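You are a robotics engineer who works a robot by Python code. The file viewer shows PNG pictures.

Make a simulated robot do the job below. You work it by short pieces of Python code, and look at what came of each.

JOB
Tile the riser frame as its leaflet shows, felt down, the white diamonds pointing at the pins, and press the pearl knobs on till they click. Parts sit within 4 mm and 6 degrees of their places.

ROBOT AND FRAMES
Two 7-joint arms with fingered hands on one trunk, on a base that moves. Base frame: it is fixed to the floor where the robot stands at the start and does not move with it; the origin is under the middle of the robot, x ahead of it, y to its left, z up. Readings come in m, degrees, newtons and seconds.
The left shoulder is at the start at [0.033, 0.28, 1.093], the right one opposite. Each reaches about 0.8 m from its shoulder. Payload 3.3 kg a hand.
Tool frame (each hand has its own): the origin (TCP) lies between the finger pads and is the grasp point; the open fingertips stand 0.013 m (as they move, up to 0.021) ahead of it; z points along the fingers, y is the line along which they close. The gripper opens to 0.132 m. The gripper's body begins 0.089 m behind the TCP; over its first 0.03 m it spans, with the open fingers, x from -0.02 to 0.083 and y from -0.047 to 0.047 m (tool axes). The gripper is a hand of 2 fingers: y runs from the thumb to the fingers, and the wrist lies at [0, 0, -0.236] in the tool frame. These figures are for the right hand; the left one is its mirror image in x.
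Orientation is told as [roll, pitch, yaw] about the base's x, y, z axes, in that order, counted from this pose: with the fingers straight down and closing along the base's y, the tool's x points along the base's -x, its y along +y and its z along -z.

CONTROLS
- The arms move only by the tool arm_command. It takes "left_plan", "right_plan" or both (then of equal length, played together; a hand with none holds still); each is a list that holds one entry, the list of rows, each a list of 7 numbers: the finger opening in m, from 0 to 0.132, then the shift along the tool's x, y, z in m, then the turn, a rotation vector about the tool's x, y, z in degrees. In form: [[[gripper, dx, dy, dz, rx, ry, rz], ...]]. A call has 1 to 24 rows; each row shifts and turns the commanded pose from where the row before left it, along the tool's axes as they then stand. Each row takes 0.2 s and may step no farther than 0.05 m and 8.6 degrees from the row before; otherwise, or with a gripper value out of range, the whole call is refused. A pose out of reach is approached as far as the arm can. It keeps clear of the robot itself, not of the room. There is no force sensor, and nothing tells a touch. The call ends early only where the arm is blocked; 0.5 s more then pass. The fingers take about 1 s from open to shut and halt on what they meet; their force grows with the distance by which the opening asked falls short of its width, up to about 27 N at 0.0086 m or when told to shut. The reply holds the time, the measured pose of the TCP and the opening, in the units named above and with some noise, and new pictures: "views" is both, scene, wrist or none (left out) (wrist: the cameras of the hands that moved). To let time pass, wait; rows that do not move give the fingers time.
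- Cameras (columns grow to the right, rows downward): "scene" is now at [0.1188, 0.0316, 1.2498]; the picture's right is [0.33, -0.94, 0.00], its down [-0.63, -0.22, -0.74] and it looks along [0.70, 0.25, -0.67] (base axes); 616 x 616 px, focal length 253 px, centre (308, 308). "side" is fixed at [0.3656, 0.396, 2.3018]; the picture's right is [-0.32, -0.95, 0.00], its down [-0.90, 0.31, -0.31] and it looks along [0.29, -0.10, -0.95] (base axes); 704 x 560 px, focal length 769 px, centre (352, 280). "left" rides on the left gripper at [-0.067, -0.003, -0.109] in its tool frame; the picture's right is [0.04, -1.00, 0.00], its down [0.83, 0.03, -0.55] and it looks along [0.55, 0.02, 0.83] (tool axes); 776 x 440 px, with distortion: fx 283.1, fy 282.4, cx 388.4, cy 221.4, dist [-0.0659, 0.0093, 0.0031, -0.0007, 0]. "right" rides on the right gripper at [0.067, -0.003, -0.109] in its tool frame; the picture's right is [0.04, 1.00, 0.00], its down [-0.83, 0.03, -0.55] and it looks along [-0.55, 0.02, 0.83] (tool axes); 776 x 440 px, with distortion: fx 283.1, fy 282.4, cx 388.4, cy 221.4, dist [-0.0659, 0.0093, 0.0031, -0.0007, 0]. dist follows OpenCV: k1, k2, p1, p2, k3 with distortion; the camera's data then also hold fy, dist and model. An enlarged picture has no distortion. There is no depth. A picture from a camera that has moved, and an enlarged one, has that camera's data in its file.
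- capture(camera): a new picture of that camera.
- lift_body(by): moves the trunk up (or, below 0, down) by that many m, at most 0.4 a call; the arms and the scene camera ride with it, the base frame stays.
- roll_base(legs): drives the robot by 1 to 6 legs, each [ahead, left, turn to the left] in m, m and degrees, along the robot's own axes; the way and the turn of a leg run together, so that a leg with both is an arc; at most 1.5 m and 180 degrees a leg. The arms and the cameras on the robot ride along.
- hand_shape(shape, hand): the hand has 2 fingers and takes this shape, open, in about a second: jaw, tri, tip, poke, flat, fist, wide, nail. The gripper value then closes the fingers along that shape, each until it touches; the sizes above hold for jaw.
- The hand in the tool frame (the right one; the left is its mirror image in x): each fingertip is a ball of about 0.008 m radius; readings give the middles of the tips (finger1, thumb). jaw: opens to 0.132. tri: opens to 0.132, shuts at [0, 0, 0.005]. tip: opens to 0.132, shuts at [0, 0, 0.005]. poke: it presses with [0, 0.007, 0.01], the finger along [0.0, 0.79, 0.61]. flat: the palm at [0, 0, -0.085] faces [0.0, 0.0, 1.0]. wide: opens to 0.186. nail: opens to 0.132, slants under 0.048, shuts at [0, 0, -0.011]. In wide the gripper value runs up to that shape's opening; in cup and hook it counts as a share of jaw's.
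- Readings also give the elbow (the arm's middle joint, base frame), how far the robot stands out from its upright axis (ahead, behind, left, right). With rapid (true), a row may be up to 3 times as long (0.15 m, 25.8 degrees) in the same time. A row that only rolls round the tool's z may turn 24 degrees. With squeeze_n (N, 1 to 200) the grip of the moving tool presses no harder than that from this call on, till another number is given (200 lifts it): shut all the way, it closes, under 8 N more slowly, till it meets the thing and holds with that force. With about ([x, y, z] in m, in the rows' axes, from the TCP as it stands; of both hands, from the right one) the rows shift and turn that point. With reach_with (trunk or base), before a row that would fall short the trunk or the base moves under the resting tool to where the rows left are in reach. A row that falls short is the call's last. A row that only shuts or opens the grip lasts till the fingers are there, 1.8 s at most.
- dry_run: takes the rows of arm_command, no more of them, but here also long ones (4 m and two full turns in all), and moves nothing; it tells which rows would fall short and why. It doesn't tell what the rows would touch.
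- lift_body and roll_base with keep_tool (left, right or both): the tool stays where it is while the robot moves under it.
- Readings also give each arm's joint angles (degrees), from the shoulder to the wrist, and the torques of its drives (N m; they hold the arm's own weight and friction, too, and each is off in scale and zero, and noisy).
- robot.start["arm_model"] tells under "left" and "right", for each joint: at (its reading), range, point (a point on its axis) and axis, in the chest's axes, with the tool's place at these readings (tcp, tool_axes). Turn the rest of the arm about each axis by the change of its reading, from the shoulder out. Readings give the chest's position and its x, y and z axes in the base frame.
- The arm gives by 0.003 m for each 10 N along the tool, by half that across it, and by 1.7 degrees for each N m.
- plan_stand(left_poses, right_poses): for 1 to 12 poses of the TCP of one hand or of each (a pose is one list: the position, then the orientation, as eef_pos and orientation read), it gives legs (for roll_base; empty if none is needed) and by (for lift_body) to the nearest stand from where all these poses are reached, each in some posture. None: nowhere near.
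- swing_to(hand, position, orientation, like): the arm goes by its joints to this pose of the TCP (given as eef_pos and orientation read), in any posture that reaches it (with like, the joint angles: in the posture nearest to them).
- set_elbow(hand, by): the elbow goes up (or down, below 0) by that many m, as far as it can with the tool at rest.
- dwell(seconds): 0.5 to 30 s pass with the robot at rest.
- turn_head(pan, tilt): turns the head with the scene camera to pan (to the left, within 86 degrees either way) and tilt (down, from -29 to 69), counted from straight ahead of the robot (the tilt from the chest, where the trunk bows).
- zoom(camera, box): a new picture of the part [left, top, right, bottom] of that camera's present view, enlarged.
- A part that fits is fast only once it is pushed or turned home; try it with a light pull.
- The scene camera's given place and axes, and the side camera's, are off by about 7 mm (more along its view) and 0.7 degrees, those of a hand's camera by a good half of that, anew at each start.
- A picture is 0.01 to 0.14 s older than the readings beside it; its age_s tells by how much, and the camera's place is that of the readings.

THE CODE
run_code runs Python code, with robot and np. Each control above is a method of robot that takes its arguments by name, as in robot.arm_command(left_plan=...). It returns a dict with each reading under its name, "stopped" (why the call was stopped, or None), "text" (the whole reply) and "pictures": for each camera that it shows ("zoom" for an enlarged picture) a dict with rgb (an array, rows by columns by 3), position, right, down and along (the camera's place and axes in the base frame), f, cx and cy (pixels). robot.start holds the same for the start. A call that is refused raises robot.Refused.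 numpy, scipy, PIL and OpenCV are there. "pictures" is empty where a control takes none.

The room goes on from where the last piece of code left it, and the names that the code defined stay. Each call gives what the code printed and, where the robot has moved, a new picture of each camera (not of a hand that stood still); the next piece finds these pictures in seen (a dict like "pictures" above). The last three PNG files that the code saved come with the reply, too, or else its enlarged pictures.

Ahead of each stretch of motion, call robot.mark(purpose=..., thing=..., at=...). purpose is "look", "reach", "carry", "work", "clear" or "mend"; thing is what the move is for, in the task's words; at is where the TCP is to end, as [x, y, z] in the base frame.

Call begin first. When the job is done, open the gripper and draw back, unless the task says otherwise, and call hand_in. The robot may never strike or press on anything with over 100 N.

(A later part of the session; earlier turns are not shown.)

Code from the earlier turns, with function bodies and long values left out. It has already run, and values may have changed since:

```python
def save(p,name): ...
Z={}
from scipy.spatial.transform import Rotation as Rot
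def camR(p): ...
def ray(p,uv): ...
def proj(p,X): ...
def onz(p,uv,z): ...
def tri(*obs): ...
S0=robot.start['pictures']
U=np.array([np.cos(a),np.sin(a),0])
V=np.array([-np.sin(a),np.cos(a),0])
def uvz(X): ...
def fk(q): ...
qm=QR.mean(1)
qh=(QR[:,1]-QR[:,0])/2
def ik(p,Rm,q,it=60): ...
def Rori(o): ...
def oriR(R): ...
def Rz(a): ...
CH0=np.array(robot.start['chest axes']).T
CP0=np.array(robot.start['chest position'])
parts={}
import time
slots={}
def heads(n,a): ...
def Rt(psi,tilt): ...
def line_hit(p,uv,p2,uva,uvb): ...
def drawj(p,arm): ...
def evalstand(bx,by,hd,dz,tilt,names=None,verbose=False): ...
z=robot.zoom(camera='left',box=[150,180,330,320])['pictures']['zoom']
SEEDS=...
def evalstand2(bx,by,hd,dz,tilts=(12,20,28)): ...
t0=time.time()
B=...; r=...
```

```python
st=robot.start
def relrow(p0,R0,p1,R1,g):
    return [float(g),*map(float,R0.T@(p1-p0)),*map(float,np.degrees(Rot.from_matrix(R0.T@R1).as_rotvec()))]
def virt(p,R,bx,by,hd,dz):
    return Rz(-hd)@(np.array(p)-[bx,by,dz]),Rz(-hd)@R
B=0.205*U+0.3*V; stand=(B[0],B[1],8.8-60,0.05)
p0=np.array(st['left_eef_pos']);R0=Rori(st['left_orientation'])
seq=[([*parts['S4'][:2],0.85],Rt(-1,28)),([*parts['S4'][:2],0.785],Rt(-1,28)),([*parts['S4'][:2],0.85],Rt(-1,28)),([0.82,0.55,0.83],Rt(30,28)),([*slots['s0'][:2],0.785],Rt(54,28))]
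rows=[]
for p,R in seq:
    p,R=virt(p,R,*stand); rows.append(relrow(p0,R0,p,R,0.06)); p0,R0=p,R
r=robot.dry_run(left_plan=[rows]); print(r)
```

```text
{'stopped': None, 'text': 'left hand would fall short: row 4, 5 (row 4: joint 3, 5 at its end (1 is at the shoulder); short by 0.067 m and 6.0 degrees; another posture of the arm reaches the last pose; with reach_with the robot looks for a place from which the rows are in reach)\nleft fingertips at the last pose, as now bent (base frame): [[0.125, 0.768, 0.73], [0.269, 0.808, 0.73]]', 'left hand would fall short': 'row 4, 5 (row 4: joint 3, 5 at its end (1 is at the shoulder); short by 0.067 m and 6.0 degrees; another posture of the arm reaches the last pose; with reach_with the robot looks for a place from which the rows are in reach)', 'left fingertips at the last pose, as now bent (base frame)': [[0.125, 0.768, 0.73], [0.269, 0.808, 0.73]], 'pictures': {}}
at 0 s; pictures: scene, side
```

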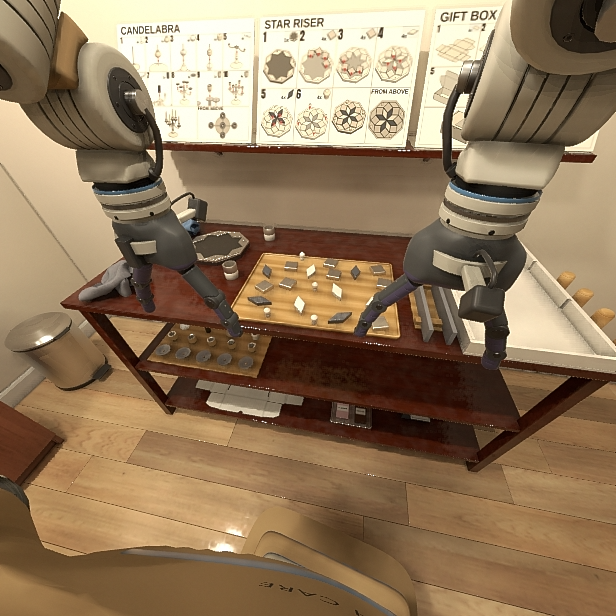

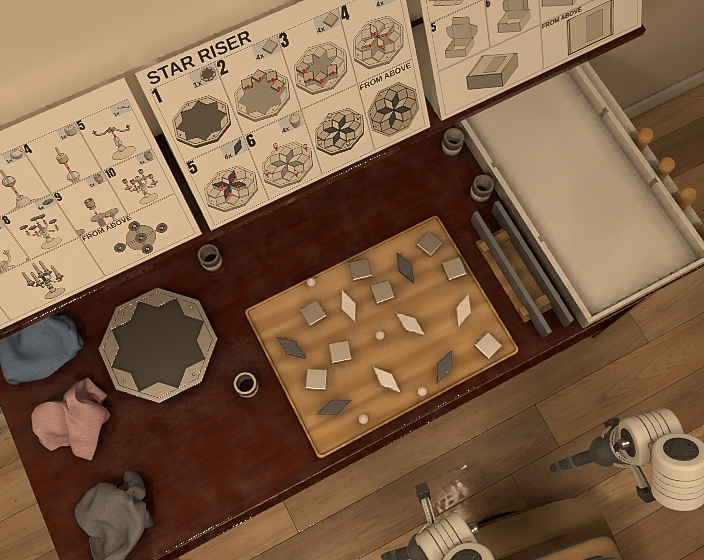

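```python
SEEDS=np.array([[46,13,-8,76,2,-90,100],[30,45,-8,60,2,-80,100],[46,13,-8,76,2,-90,0.]])
def evalstand3(bx,by,hd,dz,tilts=(10,20,30)):
    Rc=Rz(hd)@CH0; pc=np.array([bx,by,0])+Rz(hd)@CP0+[0,0,dz]
    L=[];P=[];RR=[];Q=[]
    for n,(x,y,a) in {**parts,**slots}.items():
        for h in heads(n,a):
            if h<-100 or h>125: continue
            for tl in tilts:
                R_=Rc.T@Rt(h,tl)
                for s in SEEDS:
                    L.append((n,round(h),tl));P.append(Rc.T@(np.array([x,y,0.785])-pc));RR.append(R_);Q.append(s)
    q,err,JPs=ik(np.array(P),np.array(RR),np.array(Q),40)
    m=((1-np.abs((q-qm)/qh))*qh); m[:,3]=np.minimum(m[:,3],q[:,3]-15); m=m.min(1)
    W=JPs@Rc.T+pc
    cl=np.min([np.hypot(np.maximum(0.93-W[:,j]@U,0),np.maximum(1.08-W[:,j,2]-0.02,0))-0.045 for j in (4,5)],0)
    ok=(err<0.002)&(cl>0.010)&(q[:,5]<-20)&(W[:,3,2]>0.88)&(q[:,6]>-70)
    res={}
    for i in np.argsort(-m):
        n,h,tl=L[i]; res.setdefault(n,{})
        if ok[i] and (h,tl) not in res[n]: res[n][(h,tl)]=(round(m[i]),q[i].round(),round(cl[i],3),round(W[i,3,2],2))
    return res
t0=time.time()
for rel,bu in ((-45,0.2),(-55,0.2),(-65,0.208),(-75,0.22)):
  for bv in (0.2,0.27,0.34):
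    B=bu*U+bv*V
    for dz in (0.03,0.10,0.17):
        r=evalstand3(B[0],B[1],8.8+rel,dz)
        b={n:max([v[0] for v in r[n].values()],default=-1) for n in r}
        print(rel,bv,dz,' '.join(f'{n}:{b[n]}' for n in sorted(b,key=b.get)[:9]),round(np.mean(list(b.values())),1))
print(time.time()-t0)
```

```text
-45 0.2 0.03 S6:-1 K4:-1 S7:-1 W2:-1 W4:-1 K3:-1 D3:-1 s5:0 W1:2 14.0
-45 0.2 0.1 D3:2 K3:5 W4:5 S1:9 S2:11 W2:12 S7:14 S8:14 K4:15 25.5
-45 0.2 0.17 k0:-1 S2:-1 S1:-1 s0:5 D3:14 W4:17 K3:19 S7:21 S8:21 29.0
-45 0.27 0.03 s5:-1 K4:-1 S1:-1 S2:-1 S7:-1 D3:-1 W4:-1 K3:-1 s3:1 11.8
-45 0.27 0.1 S1:-1 S2:-1 W4:3 K3:10 D3:11 S8:14 W3:17 s4:17 S7:17 24.2
-45 0.27 0.17 S1:-1 D1:-1 S2:-1 s0:6 W2:12 k0:12 S8:16 D3:16 W3:18 27.9
-45 0.34 0.03 s3:-1 s5:-1 k2:-1 S7:-1 S1:-1 S2:-1 K3:-1 D1:-1 D3:-1 11.2
-45 0.34 0.1 W3:-3 D1:-1 S2:-1 S1:-1 S3:4 W2:5 W4:7 S8:8 s4:13 22.1
-45 0.34 0.17 S4:-1 W2:-1 D1:-1 S1:-1 S2:-1 W3:-1 S3:-1 S8:-1 s0:8 24.9
-55 0.2 0.03 S8:-1 W1:-1 s5:-1 k2:-1 K3:-1 D3:-1 S7:-1 W4:-1 W2:-1 11.4
-55 0.2 0.1 K3:0 D3:1 W4:4 W2:6 S7:9 K4:10 S6:15 K2:16 D4:17 25.6
-55 0.2 0.17 k0:9 K3:14 D3:14 W4:17 S7:18 S2:20 W2:21 S8:23 K4:23 31.0
-55 0.27 0.03 W1:-1 d1:-1 s5:-1 s3:-1 K4:-1 D3:-1 W2:-1 W4:-1 K3:-1 10.7
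-55 0.27 0.1 W4:1 S2:2 K3:4 D3:7 S1:9 W2:10 S7:12 w1:14 S8:17 23.7
-55 0.27 0.17 S1:-1 S2:-1 W4:14 D3:16 K3:20 S7:22 S8:22 W2:24 D1:24 30.2
-55 0.34 0.03 K4:-13 d1:-1 s5:-1 s3:-1 k2:-1 S1:-1 S2:-1 s4:-1 W4:-1 8.8
-55 0.34 0.1 S1:-1 S2:-1 W4:1 D3:11 K3:12 s4:12 w1:14 d2:15 D1:15 23.1
-55 0.34 0.17 S1:-1 S2:-1 D1:-1 W2:12 D3:17 S8:17 W4:17 W3:19 S3:20 27.7
-65 0.2 0.03 S3:-1 s4:-1 S8:-1 k2:-1 W1:-1 s5:-1 K3:-1 D3:-1 K4:-1 9.0
-65 0.2 0.1 K3:-1 D3:0 W4:2 W2:3 S7:4 K4:5 S6:9 D4:13 K2:15 24.0
-65 0.2 0.17 D3:10 K3:12 S7:16 W4:16 W2:17 K4:19 D2:19 k0:20 S6:20 30.5
-65 0.27 0.03 K1:-11 W1:-1 D4:-1 d1:-1 s5:-1 K2:-1 s3:-1 k2:-1 K3:-1 7.6
-65 0.27 0.1 W4:0 K3:1 D3:2 W2:4 S7:5 w1:12 K4:13 w3:14 S6:14 23.7
-65 0.27 0.17 W4:13 K3:15 D3:16 W2:19 S7:19 D4:23 S2:23 K2:23 S8:25 31.2
-65 0.34 0.03 W2:-8 W1:-1 k1:-1 K2:-1 s5:-1 d1:-1 s3:-1 S7:-1 w1:-1 7.8
-65 0.34 0.1 S2:-1 W4:-1 D3:4 K3:6 W2:9 w1:9 S1:10 S7:11 w3:14 21.7
-65 0.34 0.17 S2:-1 S1:-1 W4:12 D3:18 K3:20 S8:23 w1:24 K2:24 W2:24 29.2
-75 0.2 0.03 s4:-1 S3:-1 K1:-1 k2:-1 D1:-1 K4:-1 S5:-1 s5:-1 S8:-1 7.7
-75 0.2 0.1 D3:-1 W4:-1 K3:-1 K4:1 S6:3 S7:3 W2:3 D4:6 K2:9 20.8
-75 0.2 0.17 D3:1 s1:4 S7:12 W4:13 K4:14 K3:14 W2:16 S6:17 w3:18 26.7
-75 0.27 0.03 S8:-13 S3:-1 K1:-1 k2:-1 w2:-1 s4:-1 W1:-1 d1:-1 s5:-1 5.5
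-75 0.27 0.1 K3:-1 D3:-1 W4:-1 W2:0 S7:4 K4:5 S6:7 w3:11 D2:12 21.6
-75 0.27 0.17 D3:8 K3:11 W4:13 S7:15 W2:15 K4:19 S6:19 D2:19 W1:21 29.4
-75 0.34 0.03 k1:-1 K3:-1 W1:-1 D4:-1 D3:-1 s5:-1 K2:-1 d1:-1 s3:-1 6.4
-75 0.34 0.1 W4:-1 D3:0 K3:1 W2:2 S7:4 w1:7 w3:11 S6:13 K4:14 21.9
-75 0.34 0.17 W4:10 D3:14 K3:15 S7:19 W2:19 K2:21 w1:22 S2:22 D4:24 29.3
37.86182641983032
at 0 s; pictures: none, as the robot has not moved
```

```python
B=0.208*U+0.25*V
r=evalstand3(B[0],B[1],8.8-62,0.165,tilts=(10,20,28))
for n in sorted(r):
    for h,v in sorted(r[n].items()):
        if v[0]>5 and (n[0] not in 'kK' or h[0] in (-45,0,45)): print(n,h,*v)
```

```text
44. -14. -24.  44.  63. -85. 133.] 0.321 1.06
S8 (25, 20) 7 [ 46. -16. -34.  35.  62. -82. 141.] 0.36 1.07
S8 (115, 10) 9 [ 57.  -4.  -7.  24. -40. -86. -55.] 0.246 1.1
W1 (-20, 10) 21 [ 15.   8.  25.  91.  11. -94.  86.] 0.113 0.98
W1 (-20, 20) 27 [  8.   4.  26.  99.  10. -84.  87.] 0.15 0.97
W1 (-20, 28) 25 [  2.   2.  26. 103.   4. -74.  94.] 0.179 0.97
W1 (25, 10) 17 [ 19.  17.   2.  82.  49. -98. 113.] 0.117 1.0
W1 (25, 20) 21 [ 16.  22. -13.  85.  56. -94. 121.] 0.157 1.0
W1 (25, 28) 22 [ 17.  27. -28.  86.  62. -93. 130.] 0.188 1.0
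W2 (10, 10) 15 [  23.   12.  -19.   83.   51. -100.  118.] 0.21 1.0
W2 (10, 20) 18 [ 24.  18. -36.  85.  57. -97. 127.] 0.251 1.0
W2 (10, 28) 19 [ 27.  22. -53.  85.  63. -96. 136.] 0.283 1.01
W2 (55, 10) 9 [  34.   11.  -28.   66.   69. -106.  148.] 0.197 1.02
W2 (55, 20) 9 [  40.    9.  -42.   54.   75. -106.  150.] 0.226 1.04
W3 (-61, 10) 23 [ 33.  -0.   3.  68.  -6. -87.  85.] 0.208 1.02
W3 (-61, 20) 22 [ 24.  -1.   6.  79. -11. -79.  88.] 0.223 0.99
W3 (-61, 28) 24 [ 18.   1.   6.  84. -18. -71.  94.] 0.236 0.98
W3 (-16, 10) 21 [ 37.  -2. -12.  59.  37. -85. 102.] 0.231 1.03
W3 (-16, 20) 23 [ 31.   0. -22.  68.  42. -80. 106.] 0.268 1.01
W3 (-16, 28) 26 [ 28.   3. -31.  71.  48. -75. 109.] 0.298 1.0
W4 (5, 10) 11 [   1.   25.  -28.  115.   46. -104.  135.] 0.288 0.99
W4 (5, 20) 13 [  14.   39.  -61.  116.   56. -102.  154.] 0.329 1.02
d0 (54, 20) 42 [ 12.  29.  74.  64.  38. -73.  82.] 0.033 1.02
d0 (54, 28) 46 [  9.  23.  71.  71.  37. -67.  87.] 0.058 1.0
d0 (99, 28) 7 [ 28.  45.  51.  22.  52. -61. 130.] 0.021 1.09
d1 (-36, 10) 22 [ 12.  32.  89.  63.  41. -93. -23.] 0.045 1.03
d1 (-36, 20) 22 [ 15.  33. 102.  64.  42. -93. -36.] 0.075 1.03
d1 (-36, 28) 22 [ 17.  35. 113.  62.  43. -93. -46.] 0.094 1.04
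d1 (9, 10) 26 [ 11.  27.  83.  71.  47. -89.  21.] 0.056 1.01
d1 (9, 20) 33 [ 19.  21.  95.  81.  46. -82.   8.] 0.097 1.0
d1 (9, 28) 38 [ 29.  19. 109.  88.  34. -77.   2.] 0.13 1.01
d2 (-81, 20) 21 [ 17.  44.  94.  41.  25. -94. -55.] 0.016 1.07
d2 (-81, 28) 11 [ 10.  50. 110.  26.  -1. -91. -37.] 0.028 1.09
d2 (54, 10) 26 [ 10.  27.  63.  70.  44. -89.  88.] 0.027 1.01
d2 (54, 20) 33 [  6.  21.  57.  79.  47. -82.  91.] 0.056 0.99
d2 (54, 28) 35 [  2.  17.  51.  84.  49. -75.  96.] 0.082 0.98
d2 (99, 20) 14 [ 21.  35.  44.  47.  70. -81. 119.] 0.015 1.05
d2 (99, 28) 11 [ 24.  35.  36.  40.  73. -75. 123.] 0.027 1.05
d3 (-36, 20) 32 [ 16.  39. 102.  49.  -4. -83.  11.] 0.019 1.05
d3 (-36, 28) 32 [ 18.  39. 113.  50.  -3. -83.   1.] 0.043 1.05
d3 (9, 20) 43 [ 25.  29.  89.  64.  37. -72.  22.] 0.035 1.03
d3 (9, 28) 46 [ 27.  23.  99.  74.  24. -69.  24.] 0.067 1.02
k0 (0, 28) 23 [ 11.  44. 104.  38.  -8. -60.  47.] 0.029 1.07
k0 (45, 28) 30 [ 15.  38.  73.  45.  19. -56.  93.] 0.023 1.05
k1 (-45, 10) 27 [  2.  42. 107.  46.  12. -88. -16.] 0.043 1.06
k1 (-45, 20) 25 [  2.  46. 121.  40.  17. -87. -30.] 0.069 1.07
k1 (-45, 28) 11 [ -4.  49. 136.  31.  12. -86. -33.] 0.091 1.09
k1 (0, 10) 33 [ 10.  40. 101.  53.  46. -82.  -2.] 0.058 1.05
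k1 (0, 20) 35 [ 15.  36. 112.  64.  43. -80. -12.] 0.094 1.04
k1 (0, 28) 24 [ 19.  32. 123.  72.  25. -81.  -7.] 0.131 1.03
k1 (45, 10) 32 [  7.  33.  90.  61.  38. -83.  59.] 0.051 1.03
k1 (45, 20) 39 [  9.  24.  92.  75.  35. -76.  60.] 0.085 1.0
k1 (45, 28) 39 [  9.  16.  94.  83.  22. -69.  70.] 0.112 0.99
k2 (-45, 10) 12 [  11.   14.   91.   90.   13. -103.   -5.] 0.092 0.98
k2 (-45, 20) 12 [  21.   17.  112.   89.  -11. -103.   -3.] 0.118 0.99
k2 (-45, 28) 10 [  24.   20.  121.   87.   -5. -105.  -16.] 0.139 1.0
k2 (0, 10) 18 [  9.   9.  89.  97.   2. -97.  52.] 0.108 0.97
k2 (0, 20) 25 [ 19.   4. 103. 102.  -4. -90.  42.] 0.149 0.98
k2 (0, 28) 30 [ 30.   8. 107. 102.  47. -85. -18.] 0.172 1.0
k2 (45, 10) 18 [ -1.  11.  67.  96.  32. -97.  90.] 0.101 0.98
k2 (45, 20) 28 [ -5.   6.  59. 102.  45. -87.  86.] 0.135 0.97
k2 (45, 28) 25 [ -8.   2.  55. 106.  43. -77.  92.] 0.162 0.97
k3 (-45, 20) 31 [ 27.  35.  88.  53.  29. -84. -20.] 0.013 1.05
k3 (-45, 28) 30 [ 29.  35.  99.  54.  28. -85. -28.] 0.034 1.05
k3 (0, 20) 40 [ 27.  23.  79.  70.  38. -75.  22.] 0.032 1.02
k3 (0, 28) 40 [ 12.  17.  85.  79. -26. -71.  83.] 0.064 0.99
k3 (45, 20) 39 [ 17.  25.  53.  67.  42. -76.  89.] 0.022 1.01
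k3 (45, 28) 41 [ 12.  21.  49.  73.  43. -70.  94.] 0.049 1.0
s0 (54, 28) 37 [ 18.  32.  63.  52.  35. -60.  95.] 0.025 1.03
s1 (9, 20) 36 [ 13.  38.  98.  51.   8. -71.  45.] 0.024 1.05
s1 (9, 28) 42 [ 15.  32. 105.  60.  -1. -68.  46.] 0.055 1.03
s2 (-36, 10) 23 [  5.  47. 103.  38.   5. -82.   3.] 0.016 1.08
s2 (-36, 20) 24 [  6.  47. 117.  39.   9. -82. -11.] 0.045 1.07
s2 (-36, 28) 17 [  4.  48. 130.  35.   8. -81. -18.] 0.07 1.08
s2 (54, 10) 35 [  8.  38.  84.  52.  28. -80.  84.] 0.016 1.05
s2 (54, 20) 42 [ 10.  29.  82.  64.  36. -73.  77.] 0.044 1.02
s2 (54, 28) 45 [  8.  22.  80.  73.  33. -66.  84.] 0.069 1.0
s3 (-81, 10) 20 [  6.  41.  96.  48.  30. -95. -62.] 0.033 1.06
s3 (-81, 20) 18 [  1.  48. 113.  33.   6. -93. -48.] 0.039 1.08
s3 (9, 10) 26 [  9.  29.  90.  69.  48. -89.  14.] 0.07 1.02
s3 (9, 20) 33 [ 18.  24. 102.  79.  47. -82.   1.] 0.111 1.01
s3 (9, 28) 32 [ 25.  21. 115.  87.  24. -80.   7.] 0.144 1.01
s3 (99, 10) 23 [  7.  35.  70.  57.  61. -88. 108.] 0.033 1.03
s3 (99, 20) 19 [  5.  33.  58.  59.  65. -85. 115.] 0.039 1.02
s3 (99, 28) 15 [  5.  33.  48.  57.  69. -82. 120.] 0.048 1.02
s4 (-36, 10) 16 [ 10.  21.  94.  81.  15. -99.  -1.] 0.078 1.0
s4 (-36, 20) 16 [ 18.  23. 117.  81. -18. -99.   9.] 0.108 1.0
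s4 (-36, 28) 15 [  21.   25.  126.   80.  -14. -100.   -4.] 0.133 1.01
s4 (54, 10) 20 [  1.  17.  71.  86.  36. -95.  91.] 0.078 0.99
s4 (54, 20) 30 [ -2.  12.  64.  93.  46. -85.  88.] 0.108 0.98
s4 (54, 28) 31 [ -5.   8.  59.  97.  46. -77.  94.] 0.133 0.97
s5 (-81, 10) 13 [  14.   26.   91.   72.   -8. -102.  -21.] 0.033 1.01
s5 (-81, 20) 11 [  15.   35.  113.   56.  -44. -104.   -0.] 0.039 1.03
s5 (-81, 28) 11 [  15.   38.   99.   50.   29. -104.  -62.] 0.048 1.05
s5 (9, 10) 21 [  9.  14.  82.  88.   3. -94.  67.] 0.069 0.98
s5 (9, 20) 31 [ 17.  10.  82.  93.  46. -84.  21.] 0.11 0.98
s5 (9, 28) 28 [ 28.   5. 100.  99.  29. -77.  17.] 0.143 0.99
s5 (99, 10) 15 [   4.   29.   47.   70.   62. -100.  129.] 0.033 1.01
s5 (99, 20) 15 [   3.   32.   32.   68.   66. -100.  137.] 0.039 1.02
s5 (99, 28) 13 [   4.   35.   19.   63.   71. -101.  142.] 0.048 1.02
s6 (-36, 10) 24 [ 19.  29.  76.  64.  37. -91.  -8.] 0.016 1.03
s6 (-36, 20) 26 [ 17.  27. 104.  67. -44. -89.  47.] 0.044 1.02
s6 (-36, 28) 28 [ 18.  28. 115.  65. -54. -87.  47.] 0.069 1.02
s6 (54, 10) 27 [ 14.  28.  57.  67.  46. -88.  91.] 0.016 1.02
s6 (54, 20) 33 [  9.  23.  50.  76.  49. -82.  96.] 0.044 1.0
s6 (54, 28) 31 [  5.  20.  43.  79.  53. -76. 100.] 0.069 0.99
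s7 (9, 20) 44 [ 26.  28.  83.  63.  37. -71.  28.] 0.024 1.03
s7 (9, 28) 44 [ 10.  21.  85.  74. -18. -68.  84.] 0.055 1.0
w0 (9, 20) 44 [ 24.  33.  95.  60.  36. -71.  19.] 0.035 1.04
w0 (9, 28) 47 [  6.  25.  97.  69. -28. -68.  83.] 0.067 1.0
w0 (54, 20) 43 [ 15.  32.  70.  58.  38. -71.  86.] 0.019 1.03
w0 (54, 28) 48 [ 11.  26.  66.  66.  36. -66.  92.] 0.043 1.01
w1 (-36, 10) 29 [  1.  40. 105.  49. -41. -86.  46.] 0.027 1.05
w1 (-36, 20) 29 [ -1.  40. 118.  45. -52. -82.  47.] 0.057 1.05
w1 (-36, 28) 28 [ 15.  43. 119.  50.  37. -87. -43.] 0.078 1.06
w1 (99, 20) 21 [ 19.  39.  61.  42.  63. -72. 112.] 0.016 1.06
w1 (99, 28) 18 [ 20.  38.  53.  40.  66. -67. 117.] 0.028 1.05
w2 (9, 10) 24 [ 11.  24.  77.  76.  46. -91.  27.] 0.056 1.0
w2 (9, 20) 33 [ 19.  17.  89.  85.  46. -82.  14.] 0.097 1.0
w2 (9, 28) 36 [ 29.  13. 104.  92.  31. -76.  10.] 0.13 1.0
w2 (54, 10) 24 [  6.  24.  67.  76.  43. -91.  86.] 0.045 1.0
w2 (54, 20) 32 [  3.  18.  61.  84.  46. -83.  89.] 0.075 0.99
w2 (54, 28) 37 [ -1.  14.  56.  89.  47. -76.  95.] 0.1 0.98
w3 (-36, 20) 34 [  8.  36. 105.  52. -50. -81.  55.] 0.033 1.04
w3 (-36, 28) 29 [ 25.  36. 106.  58.  35. -86. -33.] 0.058 1.05
w3 (99, 28) 8 [ 35.  40.  40.  23.  60. -64. 132.] 0.021 1.09
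at 0 s; pictures: none, as the robot has not moved
```

```python
for uv in [(150,72),(135,50),(175,83),(390,84),(410,65),(420,40)]: print('r',onz(Z['br'],uv,0.2)[:2])
for uv in [(222,88),(235,79),(214,105)]: print('l',onz(Z['bl'],uv,0.2)[:2])
for uv in [(225,440),(245,433),(205,470),(440,520),(465,550)]: print('s',onz(Z['bs'],uv,0.2)[:2])
print(uvz(line_hit(Z['bs'],(300,298),Z['br'],(75,276),(620,207))))
for zz in (0.08,0.12,0.16): print(zz,uvz(onz(Z['bs'],(300,298),zz)),uvz(onz(Z['br'],(350,242),zz)))
# first swing in the model
hd=8.8-62; dz=0.165
Rc=Rz(hd)@CH0; pc=np.array([B[0],B[1],0])+Rz(hd)@CP0+[0,0,dz]
print(B,hd)
for n in sorted(r):
    if n[0] in 'SDK' or n=='W4':
      for h,v in sorted(r[n].items()):
        if v[0]>5 and h[1]>15 and (n[0] not in 'kK' or h[0] in (-45,0,45)): print(n,h,*v)
```

```text
r [ 0.2381 -0.2159]
r [ 0.2087 -0.2387]
r [ 0.252  -0.1731]
r [0.2377 0.2075]
r [0.2096 0.2362]
r [0.1754 0.2448]
l [0.249  0.2245]
l [0.264  0.1989]
l [0.2183 0.2408]
s [0.232  0.2204]
s [0.2552 0.1879]
s [0.1789 0.2358]
s [ 0.2579 -0.1897]
s [ 0.2346 -0.2335]
[0.4715 0.0714 0.4158]
0.08 [0.6121 0.0948 0.08  ] [0.5703 0.1256 0.08  ]
0.12 [0.5954 0.092  0.12  ] [0.5587 0.1179 0.12  ]
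0.16 [0.5786 0.0892 0.16  ] [0.5471 0.1101 0.16  ]
[0.1673 0.2789 0.    ] -53.2
D1 (-15, 20) 30 [ 33.   7.   4.  64.  26. -75.  96.] 0.135 1.02
D1 (-15, 28) 30 [ 27.   7.  -0.  70.  29. -68.  98.] 0.165 1.0
D1 (30, 20) 7 [ 56.   2.  -1.  22.  45. -65. 130.] 0.136 1.1
D1 (30, 28) 6 [ 54.   1. -12.  21.  45. -64. 138.] 0.167 1.09
D2 (12, 20) 27 [-11.   8.  22. 113.  39. -88.  98.] 0.182 0.97
D2 (12, 28) 30 [-16.  11.  12. 114.  52. -78.  97.] 0.215 0.98
D2 (57, 20) 8 [  -4.   33.   -7.  101.   59. -107.  152.] 0.156 1.01
D2 (57, 28) 6 [   1.   41.  -26.   99.   63. -109.  163.] 0.179 1.03
D4 (-68, 20) 17 [  2.  -6.  -6. 108.  36. -86.  44.] 0.298 0.97
D4 (-68, 28) 16 [ -4.  -7.  13. 111. -34. -75.  96.] 0.307 0.97
D4 (-23, 20) 21 [ 17.  19. -48. 103.  48. -94. 121.] 0.347 0.99
D4 (-23, 28) 24 [ 24.  26. -69. 103.  58. -91. 131.] 0.375 1.0
D4 (112, 28) 6 [  54.   -1.    5.   21.  -55. -105.  -49.] 0.225 1.09
K1 (-45, 20) 31 [ 23.   9.  62.  79. -34. -84.  70.] 0.056 0.99
K1 (-45, 28) 29 [ 23.   6.  72.  82. -45. -78.  71.] 0.078 0.99
K1 (0, 20) 34 [ 16.  12.  28.  84.  25. -81.  88.] 0.084 0.99
K1 (0, 28) 32 [ 10.   9.  26.  90.  24. -73.  93.] 0.117 0.98
K1 (45, 20) 22 [ 30.  19.   4.  61.  62. -85. 114.] 0.071 1.02
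K1 (45, 28) 17 [ 29.  20.  -7.  60.  67. -82. 119.] 0.099 1.02
K2 (-45, 20) 17 [  4.  -6.  17. 108.  42. -86.  38.] 0.212 0.97
K2 (-45, 28) 14 [ -1.  -9.  39. 111. -40. -74.  99.] 0.232 0.97
K2 (0, 20) 21 [  6.  23. -24. 104.  49. -94. 120.] 0.243 0.99
K2 (0, 28) 24 [ 11.  33. -44. 105.  58. -91. 130.] 0.275 1.01
K3 (-45, 20) 10 [-28. -11.  34. 134. -68. -71. 135.] 0.338 1.0
K3 (-45, 28) 10 [-38.  41. -30. 134.  35. -58. 115.] 0.364 1.07
K4 (-45, 20) 24 [ -4.  21. -36. 120.  44. -86.  94.] 0.349 0.98
K4 (-45, 28) 23 [ -5.  27. -47. 121.  55. -75.  95.] 0.369 0.99
K4 (0, 20) 9 [  27.   31.  -76.  111.   57. -106.  159.] 0.381 1.02
S1 (-61, 28) 26 [ 48.   3.  39.  41.   9. -58.  37.] 0.085 1.07
S2 (-94, 20) 15 [ 54.   5.  30.  30.   4. -69.  20.] 0.094 1.09
S2 (-94, 28) 24 [ 50.   2.  42.  39.   2. -70.  13.] 0.094 1.07
S2 (-4, 20) 12 [ 54.  -2.  -5.  27.  30. -62. 116.] 0.187 1.09
S2 (-4, 28) 20 [ 48.  -3. -12.  35.  38. -59. 115.] 0.218 1.07
S3 (-10, 20) 34 [ 25.  11.  16.  74.  22. -78.  93.] 0.098 1.0
S3 (-10, 28) 32 [ 19.   9.  13.  80.  24. -71.  95.] 0.13 0.99
S4 (-91, 20) 24 [ 33.   5.  55.  69. -46. -91.  46.] 0.075 1.01
S4 (-91, 28) 25 [ 35.   4.  68.  68. -51. -90.  40.] 0.077 1.02
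S4 (-1, 20) 32 [ 23.  10.  -4.  79.  51. -83.  92.] 0.164 0.99
S4 (-1, 28) 35 [ 17.  13. -12.  84.  49. -77. 103.] 0.196 0.99
S5 (-80, 20) 14 [  25.    4.   61.   87.   20. -101.  -17.] 0.066 0.99
S5 (-80, 28) 13 [  30.    3.   73.   86.   19. -102.  -27.] 0.074 1.0
S5 (10, 20) 28 [  4.  14.  13.  97.  48. -87.  92.] 0.141 0.98
S5 (10, 28) 36 [ -1.  15.   7. 101.  47. -79. 101.] 0.173 0.98
S6 (-11, 20) 27 [-11.   9.   5. 117.  46. -86.  84.] 0.231 0.97
S6 (-11, 28) 25 [-16.   7.   4. 119.  43. -74.  88.] 0.261 0.98
S7 (-22, 20) 7 [ -7. -16.  34. 125.  60. -85.  22.] 0.252 0.97
S7 (-22, 28) 17 [-28.  -5.  41. 127. -44. -63. 132.] 0.28 1.0
S8 (-65, 20) 20 [ 18.  -3.  -9.  87.  -3. -81.  91.] 0.306 0.98
S8 (-65, 28) 23 [ 12.   0. -10.  92.  -7. -72.  96.] 0.316 0.97
S8 (25, 20) 7 [ 46. -16. -34.  35.  62. -82. 141.] 0.36 1.07
W4 (5, 20) 13 [  14.   39.  -61.  116.   56. -102.  154.] 0.329 1.02
at 0 s; pictures: none, as the robot has not moved
```

```python
B=0.203*U+0.25*V; th=-53.0
d=Rz(-th/2)@B/np.sinc(np.radians(th/2)/np.pi)
print(d)
robot.mark(purpose='reach',thing='square tiles on the tray',at=[0.57,0.21,1.16])
r=robot.roll_base(legs=[[float(d[0]),float(d[1]),th]]); print(r['text'])
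r=robot.lift_body(by=0.165); print(r['text']); st=r
```

```text
[0.022  0.3331 0.    ]
t: 2.8
left_eef_pos: [0.565, 0.2051, 0.9973]
left_orientation: [0.0, 0.1, -53.1]
left_width: 0.1318
left_shape: jaw
left_fingertips: [[0.0, 0.0742, 0.0052], [0.0, -0.0756, 0.005]]
left_joint angles: [149.4, 41.1, -109.3, 124.2, -83.6, 44.2, -101.5]
left_joint torques: [8.22, -2.88, 3.68, -2.78, -0.05, -0.1, -0.03]
left_elbow: [0.629, 0.4097, 1.2843]
right_eef_pos: [0.3435, -0.0145, 1.0106]
right_orientation: [0.1, 0.1, -53.0]
right_width: 0.1322
right_shape: jaw
right_fingertips: [[-0.0002, 0.0737, 0.0051], [-0.0003, -0.0737, 0.0053]]
right_joint angles: [138.4, -5.7, -99.4, 81.1, -83.8, 46.1, 85.6]
right_joint torques: [10.04, 2.34, 1.87, -3.72, -0.12, 0.08, -0.04]
right_elbow: [0.1314, -0.0463, 1.2914]
trunk travel left (down, up): [-0.375, 0.386]
robot x, y, heading: [0.1624, 0.2796, -53.3]
stands out: [0.392, 0.285, 0.521, 0.336]
chest position: [0.1739, 0.2666, 1.093]
chest axes: [[0.5994, -0.7977, -0.0667], [0.7994, 0.6008, -0.0011], [0.0409, -0.0527, 0.9978]]
head pan, tilt: [19.5, 42.0]
t: 5.3
left_eef_pos: [0.5666, 0.2062, 1.1612]
left_orientation: [-0.1, 0.2, -53.0]
left_width: 0.1318
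left_shape: jaw
left_fingertips: [[0.0, 0.0742, 0.0052], [0.0, -0.0756, 0.005]]
left_joint angles: [145.6, 40.1, -111.0, 121.6, -83.4, 43.1, -103.7]
left_joint torques: [8.64, -3.17, 4.14, -3.24, -0.02, 0.09, -0.02]
left_elbow: [0.6192, 0.4134, 1.4459]
right_eef_pos: [0.3458, -0.0167, 1.1757]
right_orientation: [-0.1, 0.2, -53.0]
right_width: 0.1322
right_shape: jaw
right_fingertips: [[-0.0002, 0.0737, 0.0051], [-0.0003, -0.0737, 0.0053]]
right_joint angles: [135.3, -7.2, -101.8, 77.4, -83.8, 46.9, 82.4]
right_joint torques: [10.24, 3.02, 2.14, -3.42, -0.16, 0.07, 0.01]
right_elbow: [0.127, -0.0355, 1.4544]
trunk travel left (down, up): [-0.54, 0.221]
robot x, y, heading: [0.1622, 0.2794, -53.2]
stands out: [0.393, 0.285, 0.518, 0.336]
chest position: [0.1684, 0.2748, 1.2581]
chest axes: [[0.6014, -0.7988, -0.0154], [0.7989, 0.6015, -0.0015], [0.0104, -0.0114, 0.9999]]
head pan, tilt: [19.5, 42.0]
at 5 s; pictures: scene, right, left, side
```

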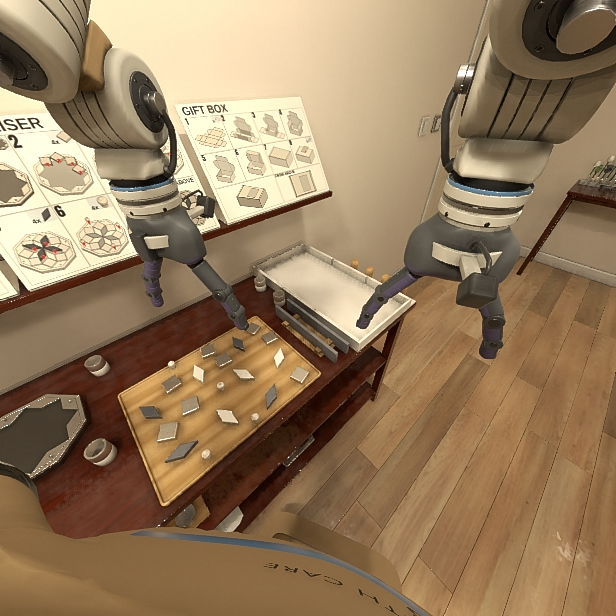

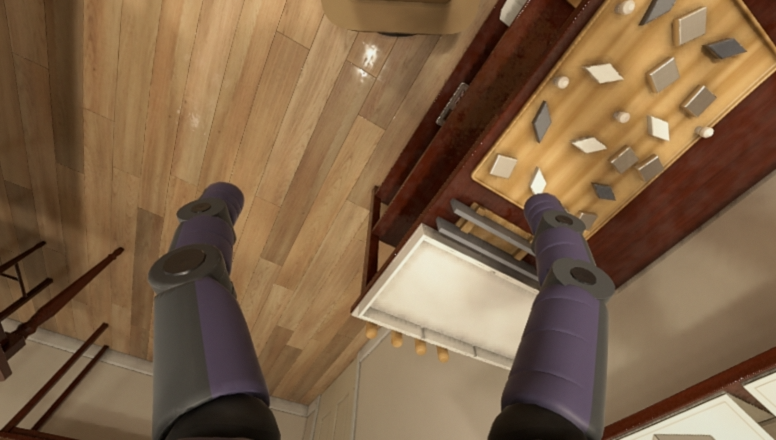

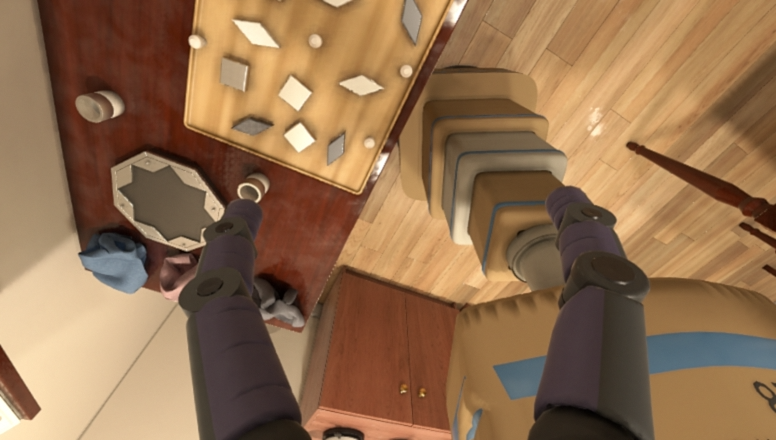

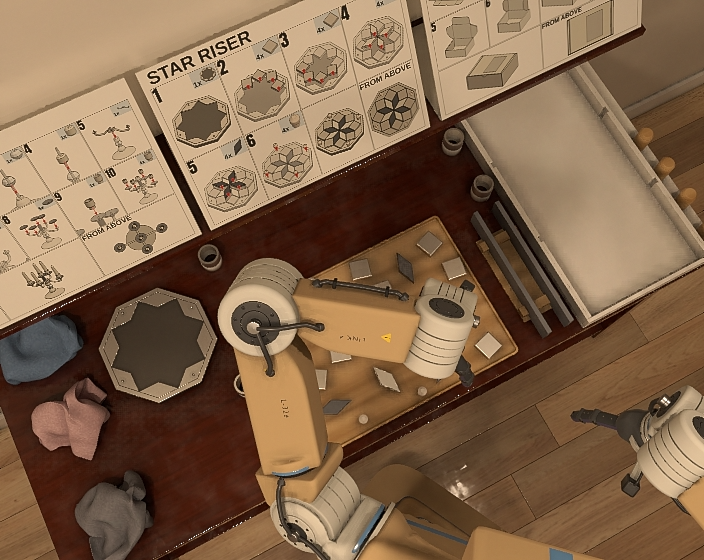

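```python
L=[robot.capture(camera='left') for i in range(12)]
print(L[0].keys()); print(L[0]['text'])
P=np.array([l['pictures']['left']['position'] for l in L]); print(P.std(0)); 
print(np.array([l['pictures']['left']['along'] for l in L]).std(0))
if 'left_eef_pos' in L[0]:
    print(np.array([l['left_eef_pos'] for l in L]).std(0),np.array([l['left_orientation'] for l in L]).std(0))
z=robot.zoom(camera='left',box=[80,130,290,260]); print(z['text']); Z['L0f']=z['pictures']['zoom']; save(Z['L0f'],'c0.png')
z=robot.zoom(camera='left',box=[170,0,470,200]); Z['L0t']=z['pictures']['zoom']; save(Z['L0t'],'c1.png')
print({a:b for a,b in Z['L0t'].items() if a!='rgb'})
```

```text
dict_keys(['stopped', 'text', 'taken', 'pictures'])
taken
[0. 0. 0.]
[0. 0. 0.]
3.13 times; it has an f, cx and cy of its own
{'position': array([0.6034, 0.1506, 1.2695]), 'right': array([-0.8222, -0.5692,  0.003 ]), 'down': array([-0.4721,  0.6848,  0.5551]), 'along': array([-0.3181,  0.455 , -0.8318]), 'f': 567.2, 'cx': 539.0, 'cy': 485.8, 'age_s': 0.04}
at 5 s; pictures: c0.png, c1.png
```

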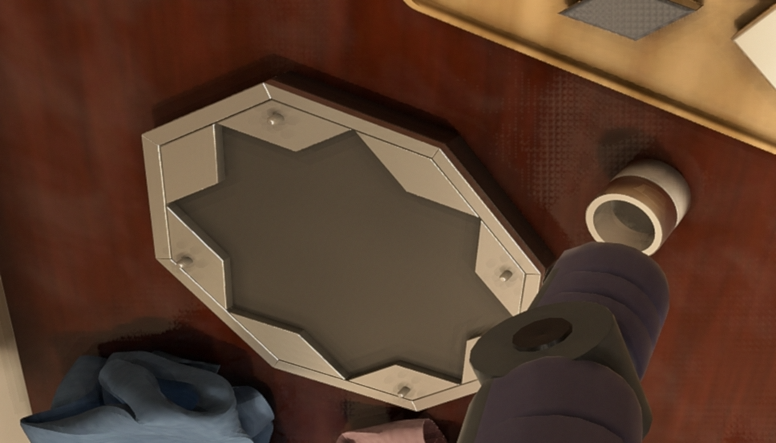

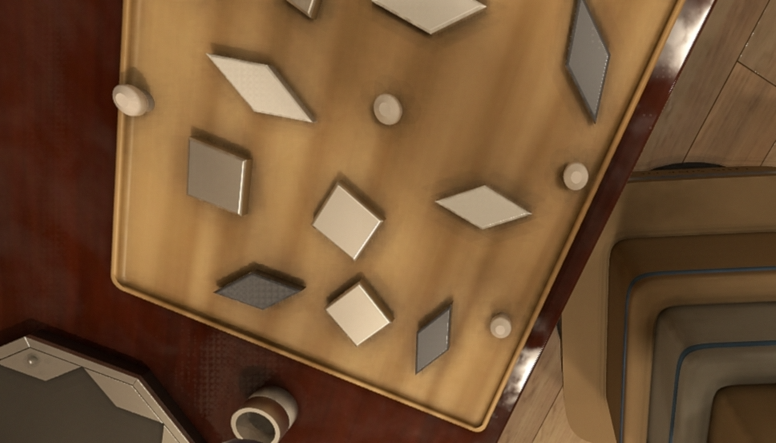

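```python
def chest(s): return np.array(s['chest axes']).T, np.array(s['chest position'])
def fkw(q,s):
    Rc,pc=chest(s); x,R,P,A=fk(q); return x@Rc.T+pc,Rc@R,P@Rc.T+pc
def ikw(p,R,q,s,it=60):
    Rc,pc=chest(s); q=np.atleast_2d(q); n=len(q)
    return ik(np.tile(Rc.T@(np.array(p)-pc),(n,1)),np.tile(Rc.T@R,(n,1,1)),q,it)[:2]
TILT=28
qn=np.array(st['left_joint angles']); print(fkw(qn,st)[0],st['left_eef_pos'])
pt=np.array([*parts['S4'][:2],0.87]); 
qs,err=ikw(pt,Rt(-1.3,TILT),[[17,13,-12,84,49,-77,103],[20,5,20,84,10,-77,90]],st); print(qs.round(),err)
for qg in qs[:1]:
    T=np.linspace(0,1,11)[:,None]; x,R,P=fkw(qn*(1-T)+qg*T,st)
    for t,a_,b_,c_ in zip(T[:,0],x,R,P):
        d=np.linalg.norm(np.cross(a_-x[0],(pt-x[0])/np.linalg.norm(pt-x[0])))
        print(round(t,1),uvz(a_).round(2),'tool z',b_[:,2].round(2),'wrist',uvz(c_[5]).round(2),'elbow',uvz(c_[3]).round(2),round(d,2))
```

```text
[[0.5637 0.2076 1.1636]] [0.5666, 0.2062, 1.1612]
[[ 21.  27. -24.  95.  48. -97. 114.]
 [ 21.  27. -24.  95.  48. -97. 114.]] [0. 0.]
0.0 [0.59 0.12 1.16] tool z [ 0.  0. -1.] wrist [0.59 0.12 1.4 ] elbow [0.68 0.31 1.45] 0.0
0.1 [0.54 0.02 1.15] tool z [-0.1  -0.26 -0.96] wrist [0.57 0.08 1.37] elbow [0.69 0.28 1.42] 0.11
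0.2 [ 0.47 -0.06  1.16] tool z [-0.26 -0.52 -0.81] wrist [0.55 0.05 1.35] elbow [0.7  0.25 1.38] 0.21
0.3 [ 0.42 -0.13  1.21] tool z [-0.39 -0.74 -0.55] wrist [0.54 0.03 1.34] elbow [0.71 0.22 1.34] 0.29
0.4 [ 0.41 -0.18  1.27] tool z [-0.37 -0.9  -0.24] wrist [0.53 0.01 1.32] elbow [0.71 0.21 1.29] 0.34
0.5 [ 0.47 -0.22  1.31] tool z [-0.17 -0.99  0.03] wrist [0.54 0.   1.3 ] elbow [0.71 0.2  1.24] 0.37
0.6 [ 0.57 -0.24  1.31] tool z [ 0.17 -0.98  0.12] wrist [ 0.56 -0.01  1.28] elbow [0.7  0.21 1.19] 0.38
0.7 [ 0.69 -0.22  1.25] tool z [ 0.52 -0.85  0.01] wrist [ 0.59 -0.01  1.25] elbow [0.69 0.22 1.14] 0.36
0.8 [ 0.78 -0.16  1.14] tool z [ 0.74 -0.61 -0.28] wrist [0.63 0.01 1.2 ] elbow [0.67 0.24 1.09] 0.29
0.9 [ 0.83 -0.06  1.  ] tool z [ 0.72 -0.3  -0.62] wrist [0.67 0.03 1.14] elbow [0.65 0.28 1.05] 0.16
1.0 [0.81 0.06 0.87] tool z [ 0.47 -0.01 -0.88] wrist [0.7  0.08 1.08] elbow [0.62 0.32 1.02] 0.0
at 5 s; pictures: none, as the robot has not moved
```

```python
pt=np.array([0.715,0.185,0.93])
qs,err=ikw(pt,Rt(-1.3,TILT),[[17,13,-12,84,49,-77,103]],st); print(qs.round(),err)
robot.mark(purpose='reach',thing='first square tile',at=[0.789,0.186,0.78])
try:
    r=robot.swing_to(hand='left',position=list(map(float,pt)),orientation=[0,-TILT,-1.3],like=[10,15,-5,95,35,-90,105]); print(r['text']); st=r
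except robot.Refused as e: print('refused',e)
```

```text
[[  25.   37.  -38.  117.   37. -115.  140.]] [0.0149]
t: 11.9
left_eef_pos: [0.7166, 0.1849, 0.9288]
left_orientation: [0.2, -27.9, -1.2]
left_width: 0.1318
left_shape: jaw
left_fingertips: [[0.0, 0.0742, 0.0052], [0.0, -0.0756, 0.005]]
left_joint angles: [18.2, 28.4, -21.2, 118.1, 13.9, -115.8, 147.5]
left_joint torques: [8.26, 3.7, 3.21, 3.99, 0.17, 0.21, -0.06]
left_elbow: [0.5672, 0.4269, 1.0158]
right_eef_pos: [0.3456, -0.0148, 1.1752]
right_orientation: [-0.1, 0.2, -53.0]
right_width: 0.1322
right_shape: jaw
right_fingertips: [[-0.0002, 0.0737, 0.0051], [-0.0003, -0.0737, 0.0053]]
right_joint angles: [135.5, -7.2, -101.9, 77.2, -83.9, 47.1, 82.2]
right_joint torques: [9.97, 2.7, 1.94, -3.69, -0.09, 0.02, 0.0]
right_elbow: [0.127, -0.0355, 1.4544]
trunk travel left (down, up): [-0.54, 0.221]
robot x, y, heading: [0.1622, 0.2794, -53.2]
stands out: [0.483, 0.285, 0.481, 0.337]
chest position: [0.1683, 0.2749, 1.2578]
chest axes: [[0.6014, -0.7988, -0.0153], [0.7989, 0.6015, -0.0014], [0.0104, -0.0114, 0.9999]]
head pan, tilt: [19.5, 42.0]
at 12 s; pictures: scene, left, side
```

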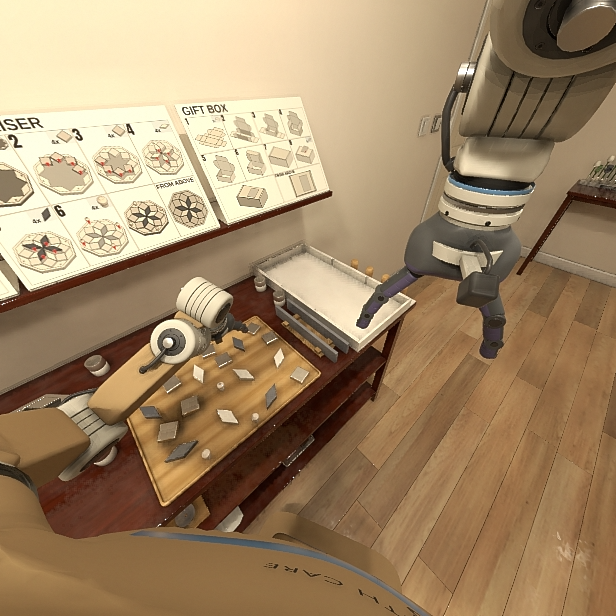

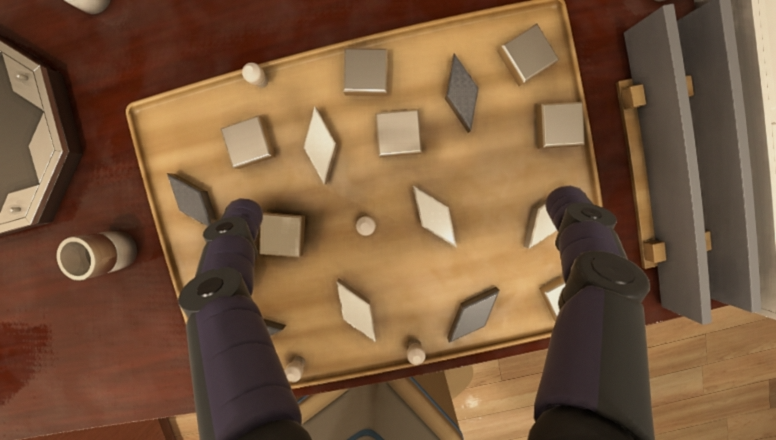

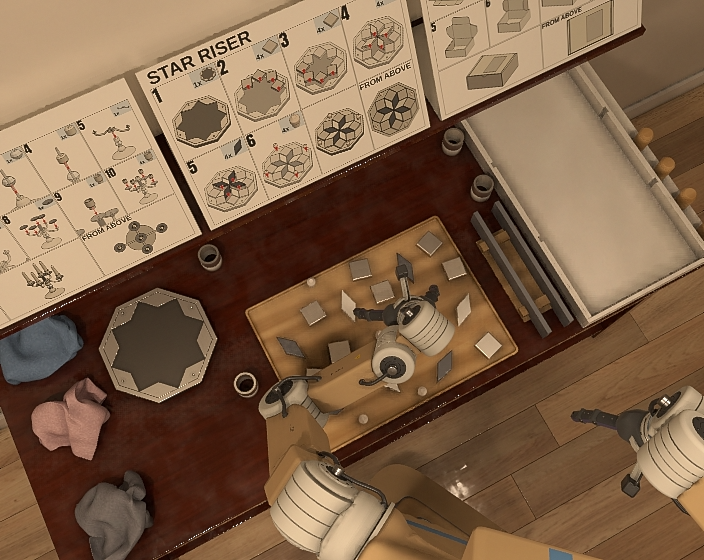

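```python
VIEWS={}
def zoomL(box): return robot.zoom(camera='left',box=[float(b) for b in box])['pictures']['zoom']
def zoom_at(pic,X,w,cam='left'):
    H,W=pic['rgb'].shape[:2]; u=proj(pic,X)[0]; h=w*H/W
    l=min(max(u[0]-w/2,0),W-w); t=min(max(u[1]-h/2,0),H-h)
    return robot.zoom(camera=cam,box=[int(round(v)) for v in (l,t,l+w,t+h)])['pictures']['zoom']
pic=seen['left']
V1={'full':pic}
for n in parts:
    u=proj(pic,[*parts[n][:2],0.765])[0]
    if 0<u[0]<776 and 0<u[1]<440: V1[n]=zoom_at(pic,[*parts[n][:2],0.765],140)
V1['frame']=zoomL([0,30,200,240])
V1['f1']=zoomL([170,180,310,260]); V1['f2']=zoomL([510,170,650,250])
VIEWS['v1']=(st,V1)
save(V1['S4'],'c0.png'); save(V1['S2'],'c1.png'); save(V1['W4'],'c2.png')
def dry(seq,s=None):
    s=s or st; p0=np.array(s['left_eef_pos']);R0=Rori(s['left_orientation']); rows=[]
    for p,R in seq:
        p=np.array(p,float); rows.append(relrow(p0,R0,p,R,0.06)); p0,R0=p,R
    return robot.dry_run(left_plan=[rows])['text'].split('\n')[0]
def cyc(n,h,sl,hs,t=TILT):
    return [([*parts[n][:2],0.81],Rt(h,t)),([*parts[n][:2],0.765],Rt(h,t)),([*parts[n][:2],0.83],Rt(h,t)),([*slots[sl][:2],0.81],Rt(hs,t)),([*slots[sl][:2],0.78],Rt(hs,t)),([*slots[sl][:2],0.82],Rt(hs,t))]
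print(dry(cyc('S4',-1,'s6',54)+cyc('S3',-10,'s7',9)+cyc('S5',10,'s0',54)))
print(dry(cyc('S1',-61,'s1',9)+cyc('S2',-94,'s2',-36)))
print(dry(cyc('S8',-65,'s4',-36)+cyc('S7',-22,'s5',9)))
```

```text
every row is in reach
left hand would fall short: row 8 (row 8: the arm is stretched; short by 0.004 m and 0.0 degrees; another posture of the arm reaches the last pose; with reach_with the robot looks for a place from which the rows are in reach)
left hand would fall short: row 4, 7, 8, 9, 10 (row 4: the arm would meet the robot's body; short by 0.53 m and 24.0 degrees; another posture of the arm reaches the last pose; with reach_with the robot looks for a place from which the rows are in reach)
at 12 s; pictures: scene, side, c0.png, c1.png, c2.png
```

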